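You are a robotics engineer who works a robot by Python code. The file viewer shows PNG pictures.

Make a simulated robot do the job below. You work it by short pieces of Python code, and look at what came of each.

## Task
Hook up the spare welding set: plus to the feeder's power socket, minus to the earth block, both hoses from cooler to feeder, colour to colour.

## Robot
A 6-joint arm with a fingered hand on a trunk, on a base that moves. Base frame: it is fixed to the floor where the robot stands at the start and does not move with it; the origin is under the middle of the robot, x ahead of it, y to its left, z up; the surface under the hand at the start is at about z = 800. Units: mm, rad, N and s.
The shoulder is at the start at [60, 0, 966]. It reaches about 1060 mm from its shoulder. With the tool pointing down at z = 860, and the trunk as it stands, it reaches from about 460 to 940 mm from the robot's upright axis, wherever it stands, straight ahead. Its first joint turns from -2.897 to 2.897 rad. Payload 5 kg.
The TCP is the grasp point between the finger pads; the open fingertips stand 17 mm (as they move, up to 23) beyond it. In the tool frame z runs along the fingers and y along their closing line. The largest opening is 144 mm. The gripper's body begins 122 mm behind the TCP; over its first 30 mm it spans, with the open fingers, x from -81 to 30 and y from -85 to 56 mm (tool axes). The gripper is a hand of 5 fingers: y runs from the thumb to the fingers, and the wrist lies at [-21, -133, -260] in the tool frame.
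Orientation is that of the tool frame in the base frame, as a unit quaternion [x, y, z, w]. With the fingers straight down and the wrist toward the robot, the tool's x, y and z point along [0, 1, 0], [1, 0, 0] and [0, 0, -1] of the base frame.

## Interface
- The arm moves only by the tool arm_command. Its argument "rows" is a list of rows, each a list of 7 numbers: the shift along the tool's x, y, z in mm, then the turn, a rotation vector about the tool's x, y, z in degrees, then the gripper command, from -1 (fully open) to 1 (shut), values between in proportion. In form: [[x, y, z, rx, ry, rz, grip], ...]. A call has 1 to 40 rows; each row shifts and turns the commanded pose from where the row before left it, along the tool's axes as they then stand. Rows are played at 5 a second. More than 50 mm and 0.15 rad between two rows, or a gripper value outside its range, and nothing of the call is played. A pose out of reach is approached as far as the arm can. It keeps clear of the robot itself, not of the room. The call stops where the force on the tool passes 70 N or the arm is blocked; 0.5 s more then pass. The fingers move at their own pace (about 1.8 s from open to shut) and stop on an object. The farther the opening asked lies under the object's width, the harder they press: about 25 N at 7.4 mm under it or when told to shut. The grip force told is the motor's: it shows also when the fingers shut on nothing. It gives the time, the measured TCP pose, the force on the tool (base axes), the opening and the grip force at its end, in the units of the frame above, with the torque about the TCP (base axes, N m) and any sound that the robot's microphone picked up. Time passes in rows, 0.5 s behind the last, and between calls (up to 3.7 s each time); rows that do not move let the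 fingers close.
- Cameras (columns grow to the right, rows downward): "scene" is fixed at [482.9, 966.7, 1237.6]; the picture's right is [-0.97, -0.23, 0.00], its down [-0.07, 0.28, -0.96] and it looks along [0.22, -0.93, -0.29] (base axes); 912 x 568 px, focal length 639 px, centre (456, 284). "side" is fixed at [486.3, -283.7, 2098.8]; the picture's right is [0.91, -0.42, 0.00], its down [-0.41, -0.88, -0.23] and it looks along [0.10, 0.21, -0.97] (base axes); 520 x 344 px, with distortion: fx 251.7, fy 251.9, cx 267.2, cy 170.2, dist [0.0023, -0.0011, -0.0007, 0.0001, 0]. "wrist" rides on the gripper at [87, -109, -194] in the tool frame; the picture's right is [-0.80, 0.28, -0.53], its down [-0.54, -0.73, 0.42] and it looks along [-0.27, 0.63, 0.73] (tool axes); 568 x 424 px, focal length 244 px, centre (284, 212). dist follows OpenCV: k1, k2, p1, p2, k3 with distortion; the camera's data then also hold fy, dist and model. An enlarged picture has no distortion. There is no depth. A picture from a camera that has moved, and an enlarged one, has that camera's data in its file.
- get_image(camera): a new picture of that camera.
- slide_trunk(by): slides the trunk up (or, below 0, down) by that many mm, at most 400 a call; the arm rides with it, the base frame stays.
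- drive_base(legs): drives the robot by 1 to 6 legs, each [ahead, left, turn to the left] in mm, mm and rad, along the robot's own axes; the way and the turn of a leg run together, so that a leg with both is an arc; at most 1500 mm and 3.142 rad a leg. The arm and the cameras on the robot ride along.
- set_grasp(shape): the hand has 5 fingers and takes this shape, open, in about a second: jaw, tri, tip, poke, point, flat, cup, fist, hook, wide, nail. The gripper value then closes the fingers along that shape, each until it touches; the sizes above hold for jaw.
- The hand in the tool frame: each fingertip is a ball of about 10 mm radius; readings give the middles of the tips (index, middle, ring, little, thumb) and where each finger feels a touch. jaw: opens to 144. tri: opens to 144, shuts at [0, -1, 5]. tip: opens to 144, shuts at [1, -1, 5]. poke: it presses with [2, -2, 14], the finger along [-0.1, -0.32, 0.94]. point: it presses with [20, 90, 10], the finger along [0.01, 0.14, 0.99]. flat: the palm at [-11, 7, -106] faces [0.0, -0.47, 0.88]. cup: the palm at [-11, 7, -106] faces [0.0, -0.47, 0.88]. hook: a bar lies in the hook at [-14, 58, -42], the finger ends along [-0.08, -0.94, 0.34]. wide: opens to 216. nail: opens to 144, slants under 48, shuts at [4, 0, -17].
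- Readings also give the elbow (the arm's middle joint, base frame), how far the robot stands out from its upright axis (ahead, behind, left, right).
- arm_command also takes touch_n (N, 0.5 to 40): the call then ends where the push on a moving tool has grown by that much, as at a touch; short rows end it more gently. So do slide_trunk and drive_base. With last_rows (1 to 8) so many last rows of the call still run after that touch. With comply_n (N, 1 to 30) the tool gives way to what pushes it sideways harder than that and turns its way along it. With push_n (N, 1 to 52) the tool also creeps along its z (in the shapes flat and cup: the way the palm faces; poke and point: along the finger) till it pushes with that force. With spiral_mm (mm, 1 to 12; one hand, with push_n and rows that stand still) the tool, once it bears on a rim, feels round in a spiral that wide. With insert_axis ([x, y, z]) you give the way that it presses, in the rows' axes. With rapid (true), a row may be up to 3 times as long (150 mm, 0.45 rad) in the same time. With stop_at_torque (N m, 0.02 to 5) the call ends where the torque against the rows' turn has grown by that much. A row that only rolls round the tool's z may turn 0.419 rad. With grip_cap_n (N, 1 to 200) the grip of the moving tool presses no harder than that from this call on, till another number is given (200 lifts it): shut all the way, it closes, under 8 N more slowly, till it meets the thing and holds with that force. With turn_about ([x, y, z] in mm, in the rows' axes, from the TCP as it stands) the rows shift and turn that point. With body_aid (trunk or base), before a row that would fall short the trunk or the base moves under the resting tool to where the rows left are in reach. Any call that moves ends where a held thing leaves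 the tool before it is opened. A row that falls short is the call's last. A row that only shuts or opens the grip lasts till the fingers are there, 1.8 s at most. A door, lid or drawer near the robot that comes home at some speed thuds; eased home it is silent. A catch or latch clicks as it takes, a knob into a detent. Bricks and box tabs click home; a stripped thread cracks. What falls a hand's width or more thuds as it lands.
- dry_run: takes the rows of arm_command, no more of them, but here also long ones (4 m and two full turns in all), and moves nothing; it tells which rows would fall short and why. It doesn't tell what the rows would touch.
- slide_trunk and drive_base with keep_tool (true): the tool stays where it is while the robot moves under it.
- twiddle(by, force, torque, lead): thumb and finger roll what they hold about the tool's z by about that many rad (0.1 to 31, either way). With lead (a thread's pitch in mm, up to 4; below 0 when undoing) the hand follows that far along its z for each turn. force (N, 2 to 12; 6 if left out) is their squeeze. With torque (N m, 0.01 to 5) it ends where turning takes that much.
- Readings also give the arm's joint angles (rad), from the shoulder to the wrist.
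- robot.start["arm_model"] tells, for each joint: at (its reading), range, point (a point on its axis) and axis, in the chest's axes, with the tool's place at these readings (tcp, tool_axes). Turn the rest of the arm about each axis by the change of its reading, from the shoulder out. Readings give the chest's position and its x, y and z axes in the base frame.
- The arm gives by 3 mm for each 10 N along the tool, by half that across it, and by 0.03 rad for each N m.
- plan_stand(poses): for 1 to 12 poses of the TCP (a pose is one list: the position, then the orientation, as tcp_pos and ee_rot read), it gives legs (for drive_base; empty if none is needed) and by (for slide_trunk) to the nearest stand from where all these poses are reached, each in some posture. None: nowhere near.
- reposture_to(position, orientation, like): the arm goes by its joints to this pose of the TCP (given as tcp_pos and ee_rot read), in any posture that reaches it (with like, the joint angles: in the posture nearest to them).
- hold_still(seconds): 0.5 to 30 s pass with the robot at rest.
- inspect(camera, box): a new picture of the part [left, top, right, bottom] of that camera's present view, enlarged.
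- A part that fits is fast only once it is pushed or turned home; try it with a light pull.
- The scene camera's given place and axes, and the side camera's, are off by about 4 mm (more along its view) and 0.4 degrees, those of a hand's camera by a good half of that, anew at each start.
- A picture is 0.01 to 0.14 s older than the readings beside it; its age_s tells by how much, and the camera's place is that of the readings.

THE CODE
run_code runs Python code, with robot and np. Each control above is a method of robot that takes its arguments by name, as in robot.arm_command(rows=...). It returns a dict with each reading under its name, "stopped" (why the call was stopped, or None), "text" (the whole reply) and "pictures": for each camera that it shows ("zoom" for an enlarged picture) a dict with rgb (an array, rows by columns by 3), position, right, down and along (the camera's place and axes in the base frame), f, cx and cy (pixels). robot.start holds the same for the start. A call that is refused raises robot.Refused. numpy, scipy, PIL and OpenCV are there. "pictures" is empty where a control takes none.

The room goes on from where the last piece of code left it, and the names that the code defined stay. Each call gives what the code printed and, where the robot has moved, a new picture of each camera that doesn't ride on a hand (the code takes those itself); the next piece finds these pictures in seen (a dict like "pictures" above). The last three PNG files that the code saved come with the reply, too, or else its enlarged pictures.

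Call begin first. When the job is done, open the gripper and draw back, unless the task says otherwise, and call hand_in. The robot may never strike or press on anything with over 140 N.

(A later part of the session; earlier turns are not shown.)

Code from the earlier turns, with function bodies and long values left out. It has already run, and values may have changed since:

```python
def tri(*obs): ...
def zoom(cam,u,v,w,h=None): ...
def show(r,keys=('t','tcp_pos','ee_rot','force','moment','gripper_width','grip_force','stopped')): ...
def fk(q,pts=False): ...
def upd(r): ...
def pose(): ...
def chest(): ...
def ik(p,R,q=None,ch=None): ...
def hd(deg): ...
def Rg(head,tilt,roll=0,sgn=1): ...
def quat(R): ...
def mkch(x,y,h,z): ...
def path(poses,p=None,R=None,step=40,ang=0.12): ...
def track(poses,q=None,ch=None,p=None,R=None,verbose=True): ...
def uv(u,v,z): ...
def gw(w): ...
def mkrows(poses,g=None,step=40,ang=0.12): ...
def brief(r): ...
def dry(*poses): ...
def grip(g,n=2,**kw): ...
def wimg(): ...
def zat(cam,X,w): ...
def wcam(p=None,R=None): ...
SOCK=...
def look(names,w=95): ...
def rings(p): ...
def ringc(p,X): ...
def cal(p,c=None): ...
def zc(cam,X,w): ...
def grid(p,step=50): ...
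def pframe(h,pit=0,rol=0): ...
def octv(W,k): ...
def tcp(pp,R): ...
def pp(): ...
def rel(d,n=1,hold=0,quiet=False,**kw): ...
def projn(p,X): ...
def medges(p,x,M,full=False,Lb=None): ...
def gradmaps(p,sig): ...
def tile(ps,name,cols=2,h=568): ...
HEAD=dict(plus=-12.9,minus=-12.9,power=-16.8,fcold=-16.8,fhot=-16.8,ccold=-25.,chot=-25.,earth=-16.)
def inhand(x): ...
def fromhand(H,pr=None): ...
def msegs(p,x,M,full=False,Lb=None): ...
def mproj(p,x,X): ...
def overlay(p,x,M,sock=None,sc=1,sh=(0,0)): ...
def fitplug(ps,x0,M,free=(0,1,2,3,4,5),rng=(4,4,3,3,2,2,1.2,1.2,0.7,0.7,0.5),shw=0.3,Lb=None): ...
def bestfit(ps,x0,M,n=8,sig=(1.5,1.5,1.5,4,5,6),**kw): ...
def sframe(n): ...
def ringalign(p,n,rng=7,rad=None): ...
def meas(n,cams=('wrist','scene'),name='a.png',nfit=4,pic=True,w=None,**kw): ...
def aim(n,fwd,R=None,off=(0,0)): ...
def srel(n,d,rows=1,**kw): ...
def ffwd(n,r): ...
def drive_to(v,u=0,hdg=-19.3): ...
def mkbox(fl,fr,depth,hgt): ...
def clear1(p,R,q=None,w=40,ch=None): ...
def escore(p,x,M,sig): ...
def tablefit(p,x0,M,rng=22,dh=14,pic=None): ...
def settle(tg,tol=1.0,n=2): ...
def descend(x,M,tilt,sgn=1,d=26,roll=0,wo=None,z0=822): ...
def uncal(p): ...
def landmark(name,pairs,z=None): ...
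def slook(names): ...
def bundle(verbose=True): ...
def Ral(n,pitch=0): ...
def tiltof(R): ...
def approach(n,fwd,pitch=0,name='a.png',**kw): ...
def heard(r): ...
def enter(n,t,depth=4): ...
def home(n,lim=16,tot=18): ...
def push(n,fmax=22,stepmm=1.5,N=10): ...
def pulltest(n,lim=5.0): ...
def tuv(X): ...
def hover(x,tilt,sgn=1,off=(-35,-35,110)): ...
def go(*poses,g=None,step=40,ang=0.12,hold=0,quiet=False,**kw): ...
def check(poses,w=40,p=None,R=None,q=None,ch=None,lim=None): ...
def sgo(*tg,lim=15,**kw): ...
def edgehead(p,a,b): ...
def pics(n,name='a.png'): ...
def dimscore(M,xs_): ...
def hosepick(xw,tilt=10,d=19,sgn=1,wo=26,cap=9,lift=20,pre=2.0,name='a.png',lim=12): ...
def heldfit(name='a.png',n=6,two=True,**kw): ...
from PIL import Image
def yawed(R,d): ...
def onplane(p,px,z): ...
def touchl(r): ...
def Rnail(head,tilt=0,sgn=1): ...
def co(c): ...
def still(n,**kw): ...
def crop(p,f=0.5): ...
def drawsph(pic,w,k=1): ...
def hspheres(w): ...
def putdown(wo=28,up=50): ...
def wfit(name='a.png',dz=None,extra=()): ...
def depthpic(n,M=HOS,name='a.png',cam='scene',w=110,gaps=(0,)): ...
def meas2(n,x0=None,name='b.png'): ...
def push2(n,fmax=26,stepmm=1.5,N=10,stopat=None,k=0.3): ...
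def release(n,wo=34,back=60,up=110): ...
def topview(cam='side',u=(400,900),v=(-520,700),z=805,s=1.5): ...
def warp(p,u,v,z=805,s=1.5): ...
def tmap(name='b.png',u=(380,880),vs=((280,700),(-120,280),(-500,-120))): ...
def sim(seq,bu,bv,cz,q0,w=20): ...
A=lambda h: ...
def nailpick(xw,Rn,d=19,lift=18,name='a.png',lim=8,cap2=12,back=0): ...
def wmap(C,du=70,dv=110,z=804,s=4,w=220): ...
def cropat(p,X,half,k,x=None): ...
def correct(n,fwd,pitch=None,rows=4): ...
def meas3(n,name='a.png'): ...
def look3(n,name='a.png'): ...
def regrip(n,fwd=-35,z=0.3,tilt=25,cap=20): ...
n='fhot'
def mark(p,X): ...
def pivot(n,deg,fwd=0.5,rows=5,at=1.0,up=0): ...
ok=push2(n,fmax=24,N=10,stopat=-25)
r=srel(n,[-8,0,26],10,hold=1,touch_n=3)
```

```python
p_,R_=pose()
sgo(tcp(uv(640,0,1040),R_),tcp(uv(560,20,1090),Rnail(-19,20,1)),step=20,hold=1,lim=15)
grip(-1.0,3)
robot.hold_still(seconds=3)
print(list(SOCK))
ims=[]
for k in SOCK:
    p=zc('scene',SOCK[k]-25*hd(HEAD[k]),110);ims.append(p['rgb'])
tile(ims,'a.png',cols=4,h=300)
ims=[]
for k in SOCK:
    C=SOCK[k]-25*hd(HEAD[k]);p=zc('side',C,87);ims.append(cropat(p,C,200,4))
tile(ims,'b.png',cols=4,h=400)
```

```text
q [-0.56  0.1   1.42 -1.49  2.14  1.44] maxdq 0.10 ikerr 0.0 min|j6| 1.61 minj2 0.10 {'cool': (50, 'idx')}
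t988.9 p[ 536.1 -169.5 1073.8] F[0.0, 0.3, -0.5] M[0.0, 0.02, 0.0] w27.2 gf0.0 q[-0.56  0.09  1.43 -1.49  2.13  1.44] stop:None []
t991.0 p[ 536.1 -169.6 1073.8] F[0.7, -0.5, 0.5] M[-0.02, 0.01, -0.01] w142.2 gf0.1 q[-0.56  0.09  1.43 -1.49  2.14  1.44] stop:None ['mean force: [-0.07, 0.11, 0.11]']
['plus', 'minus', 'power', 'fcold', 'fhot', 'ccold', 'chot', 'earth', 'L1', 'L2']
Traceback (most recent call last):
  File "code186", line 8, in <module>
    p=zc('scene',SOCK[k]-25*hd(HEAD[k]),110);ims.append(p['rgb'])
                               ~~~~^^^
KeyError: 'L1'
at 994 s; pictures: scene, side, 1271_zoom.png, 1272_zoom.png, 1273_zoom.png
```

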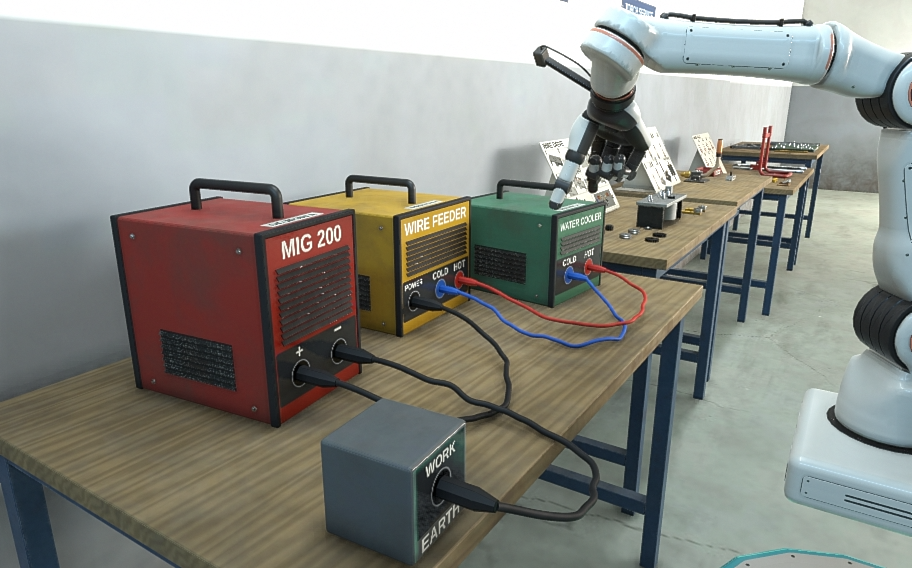

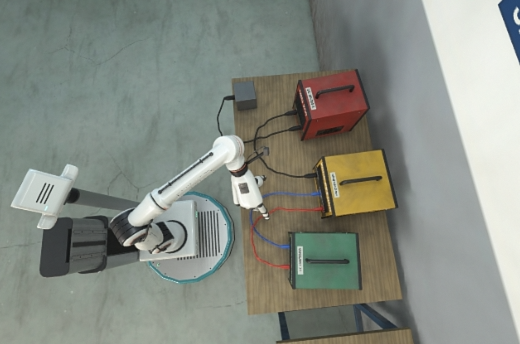

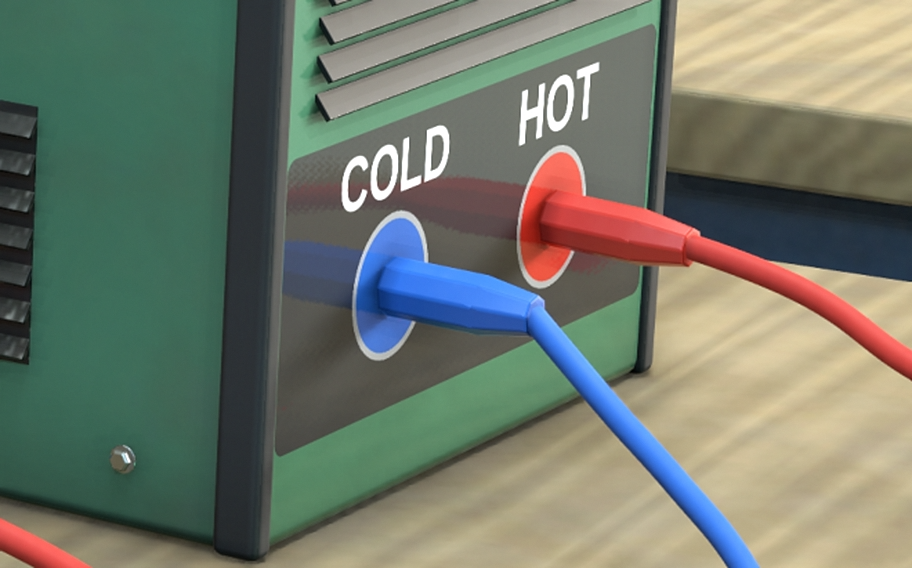

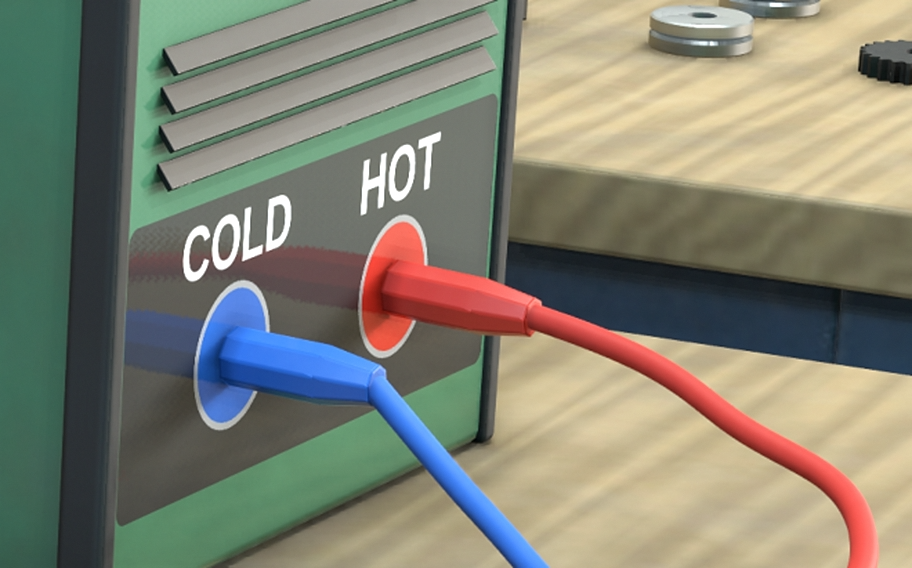

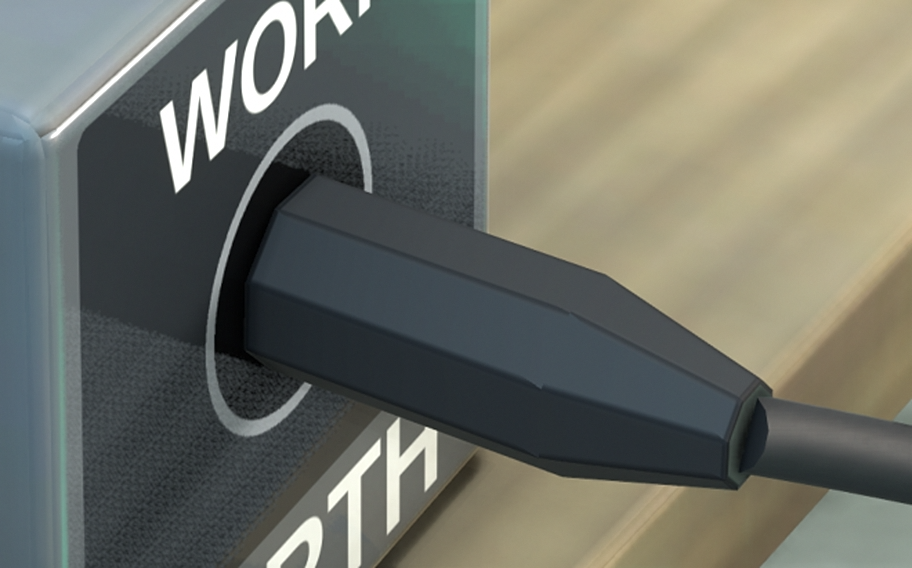

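```python
KS=['plus','minus','power','fcold','fhot','ccold','chot','earth']
tile([zc('scene',SOCK[k]-25*hd(HEAD[k]),110)['rgb'] for k in KS[:4]],'a.png',cols=2,h=520)
ims=[]
for k in KS:
    C=SOCK[k]-25*hd(HEAD[k]);p=zc('side',C,87);ims.append(cropat(p,C,200,4))
tile(ims,'b.png',cols=4,h=400)
s0=robot.start['pictures']['scene']['rgb'];s1=robot.get_image(camera='scene')['pictures']['scene']['rgb']
Image.fromarray(np.hstack([s0,((s0.astype(int)+s1)//2).astype(np.uint8)])).save('c.png')
```

```text
at 994 s; pictures: a.png, b.png, c.png
```

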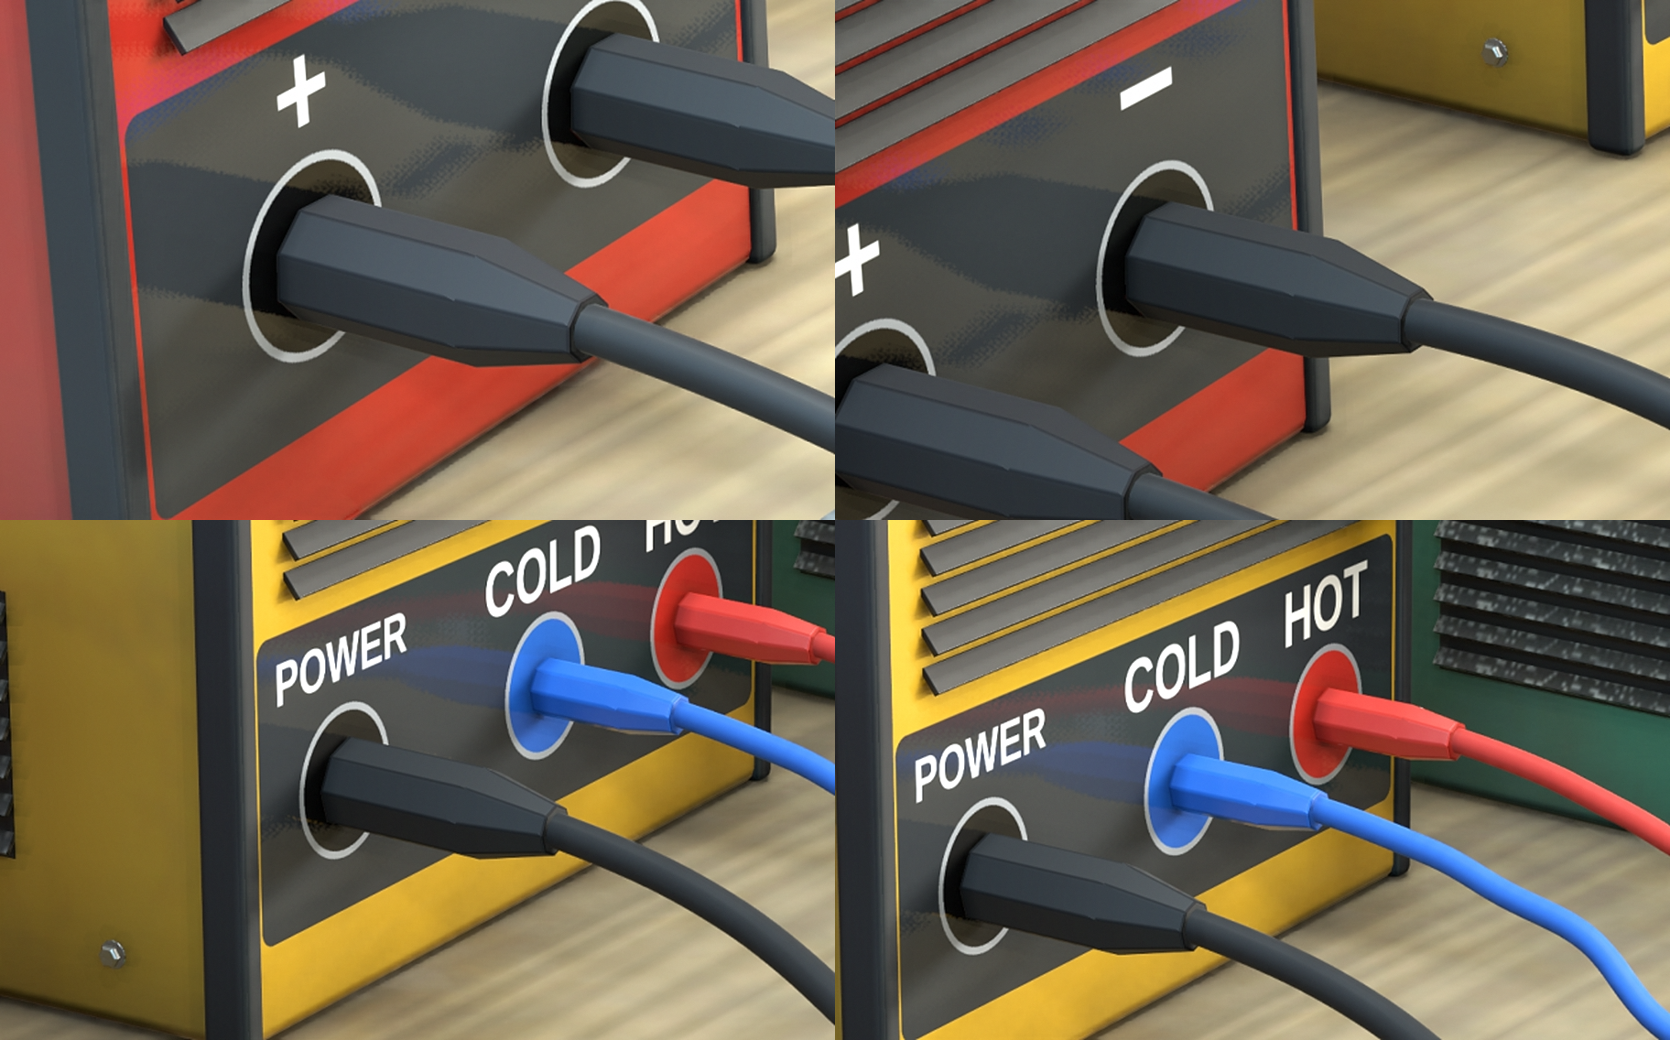

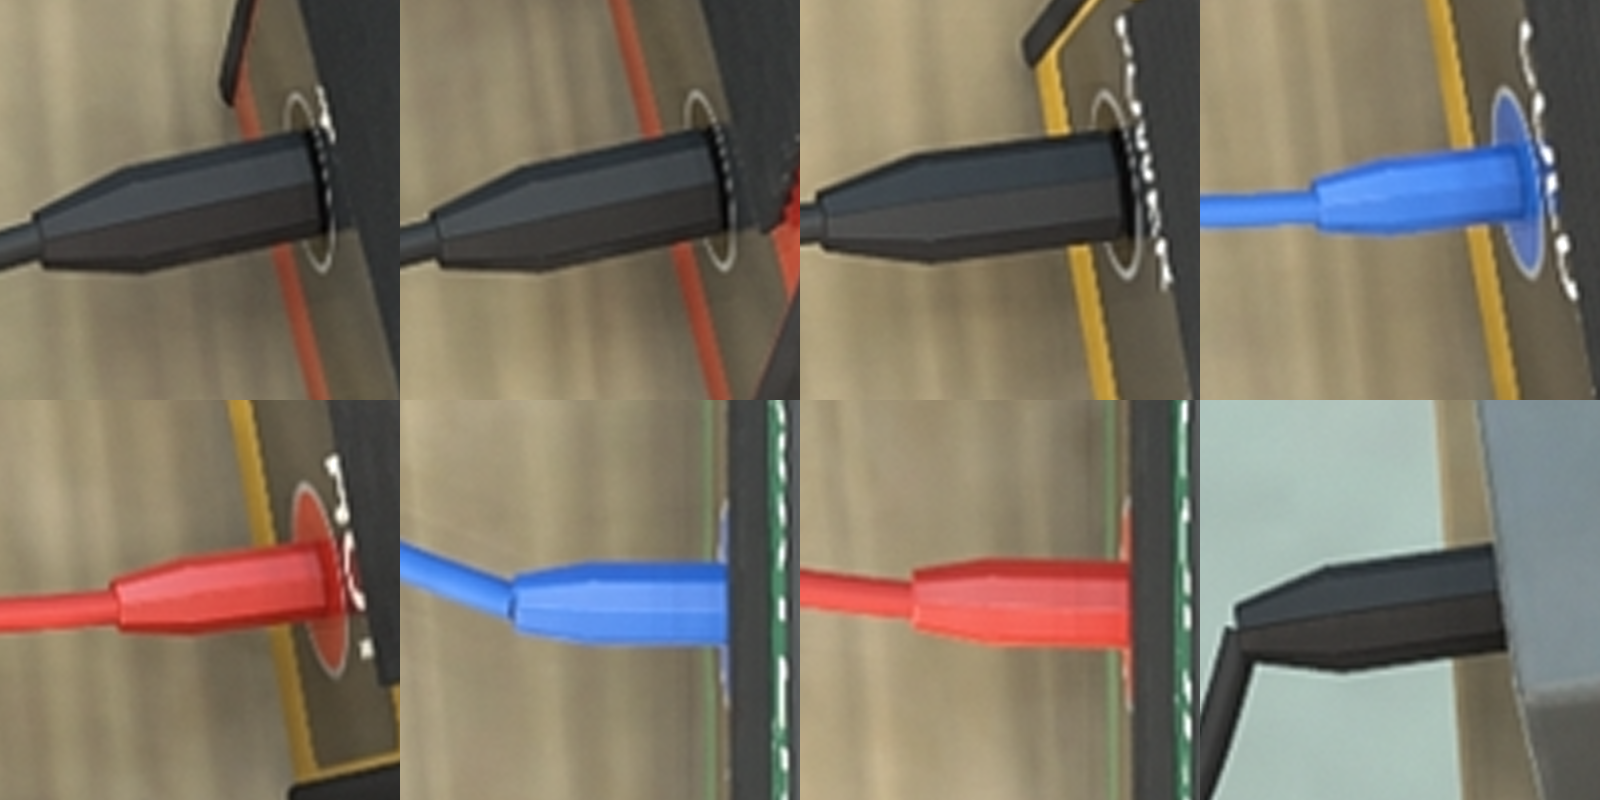

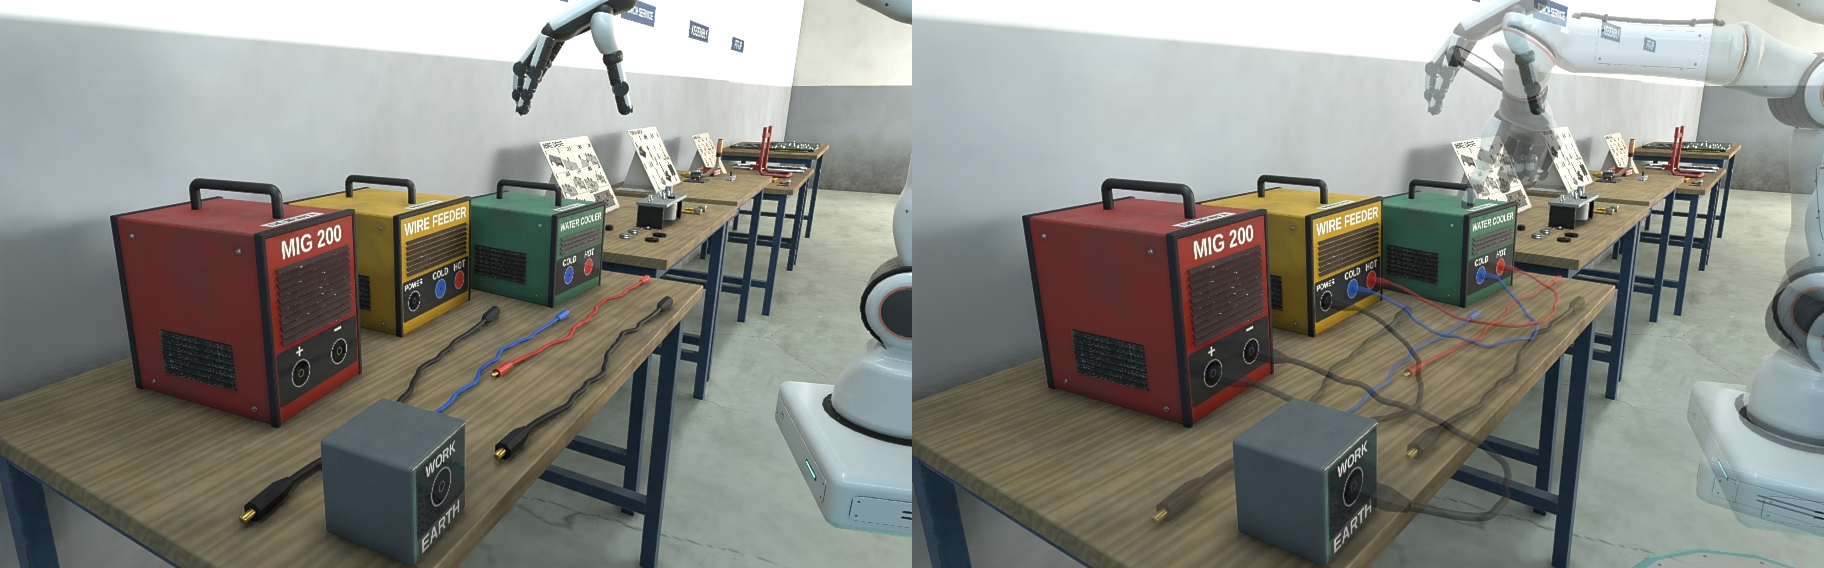

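Request:
hand_in()

```text
Handed in.
```

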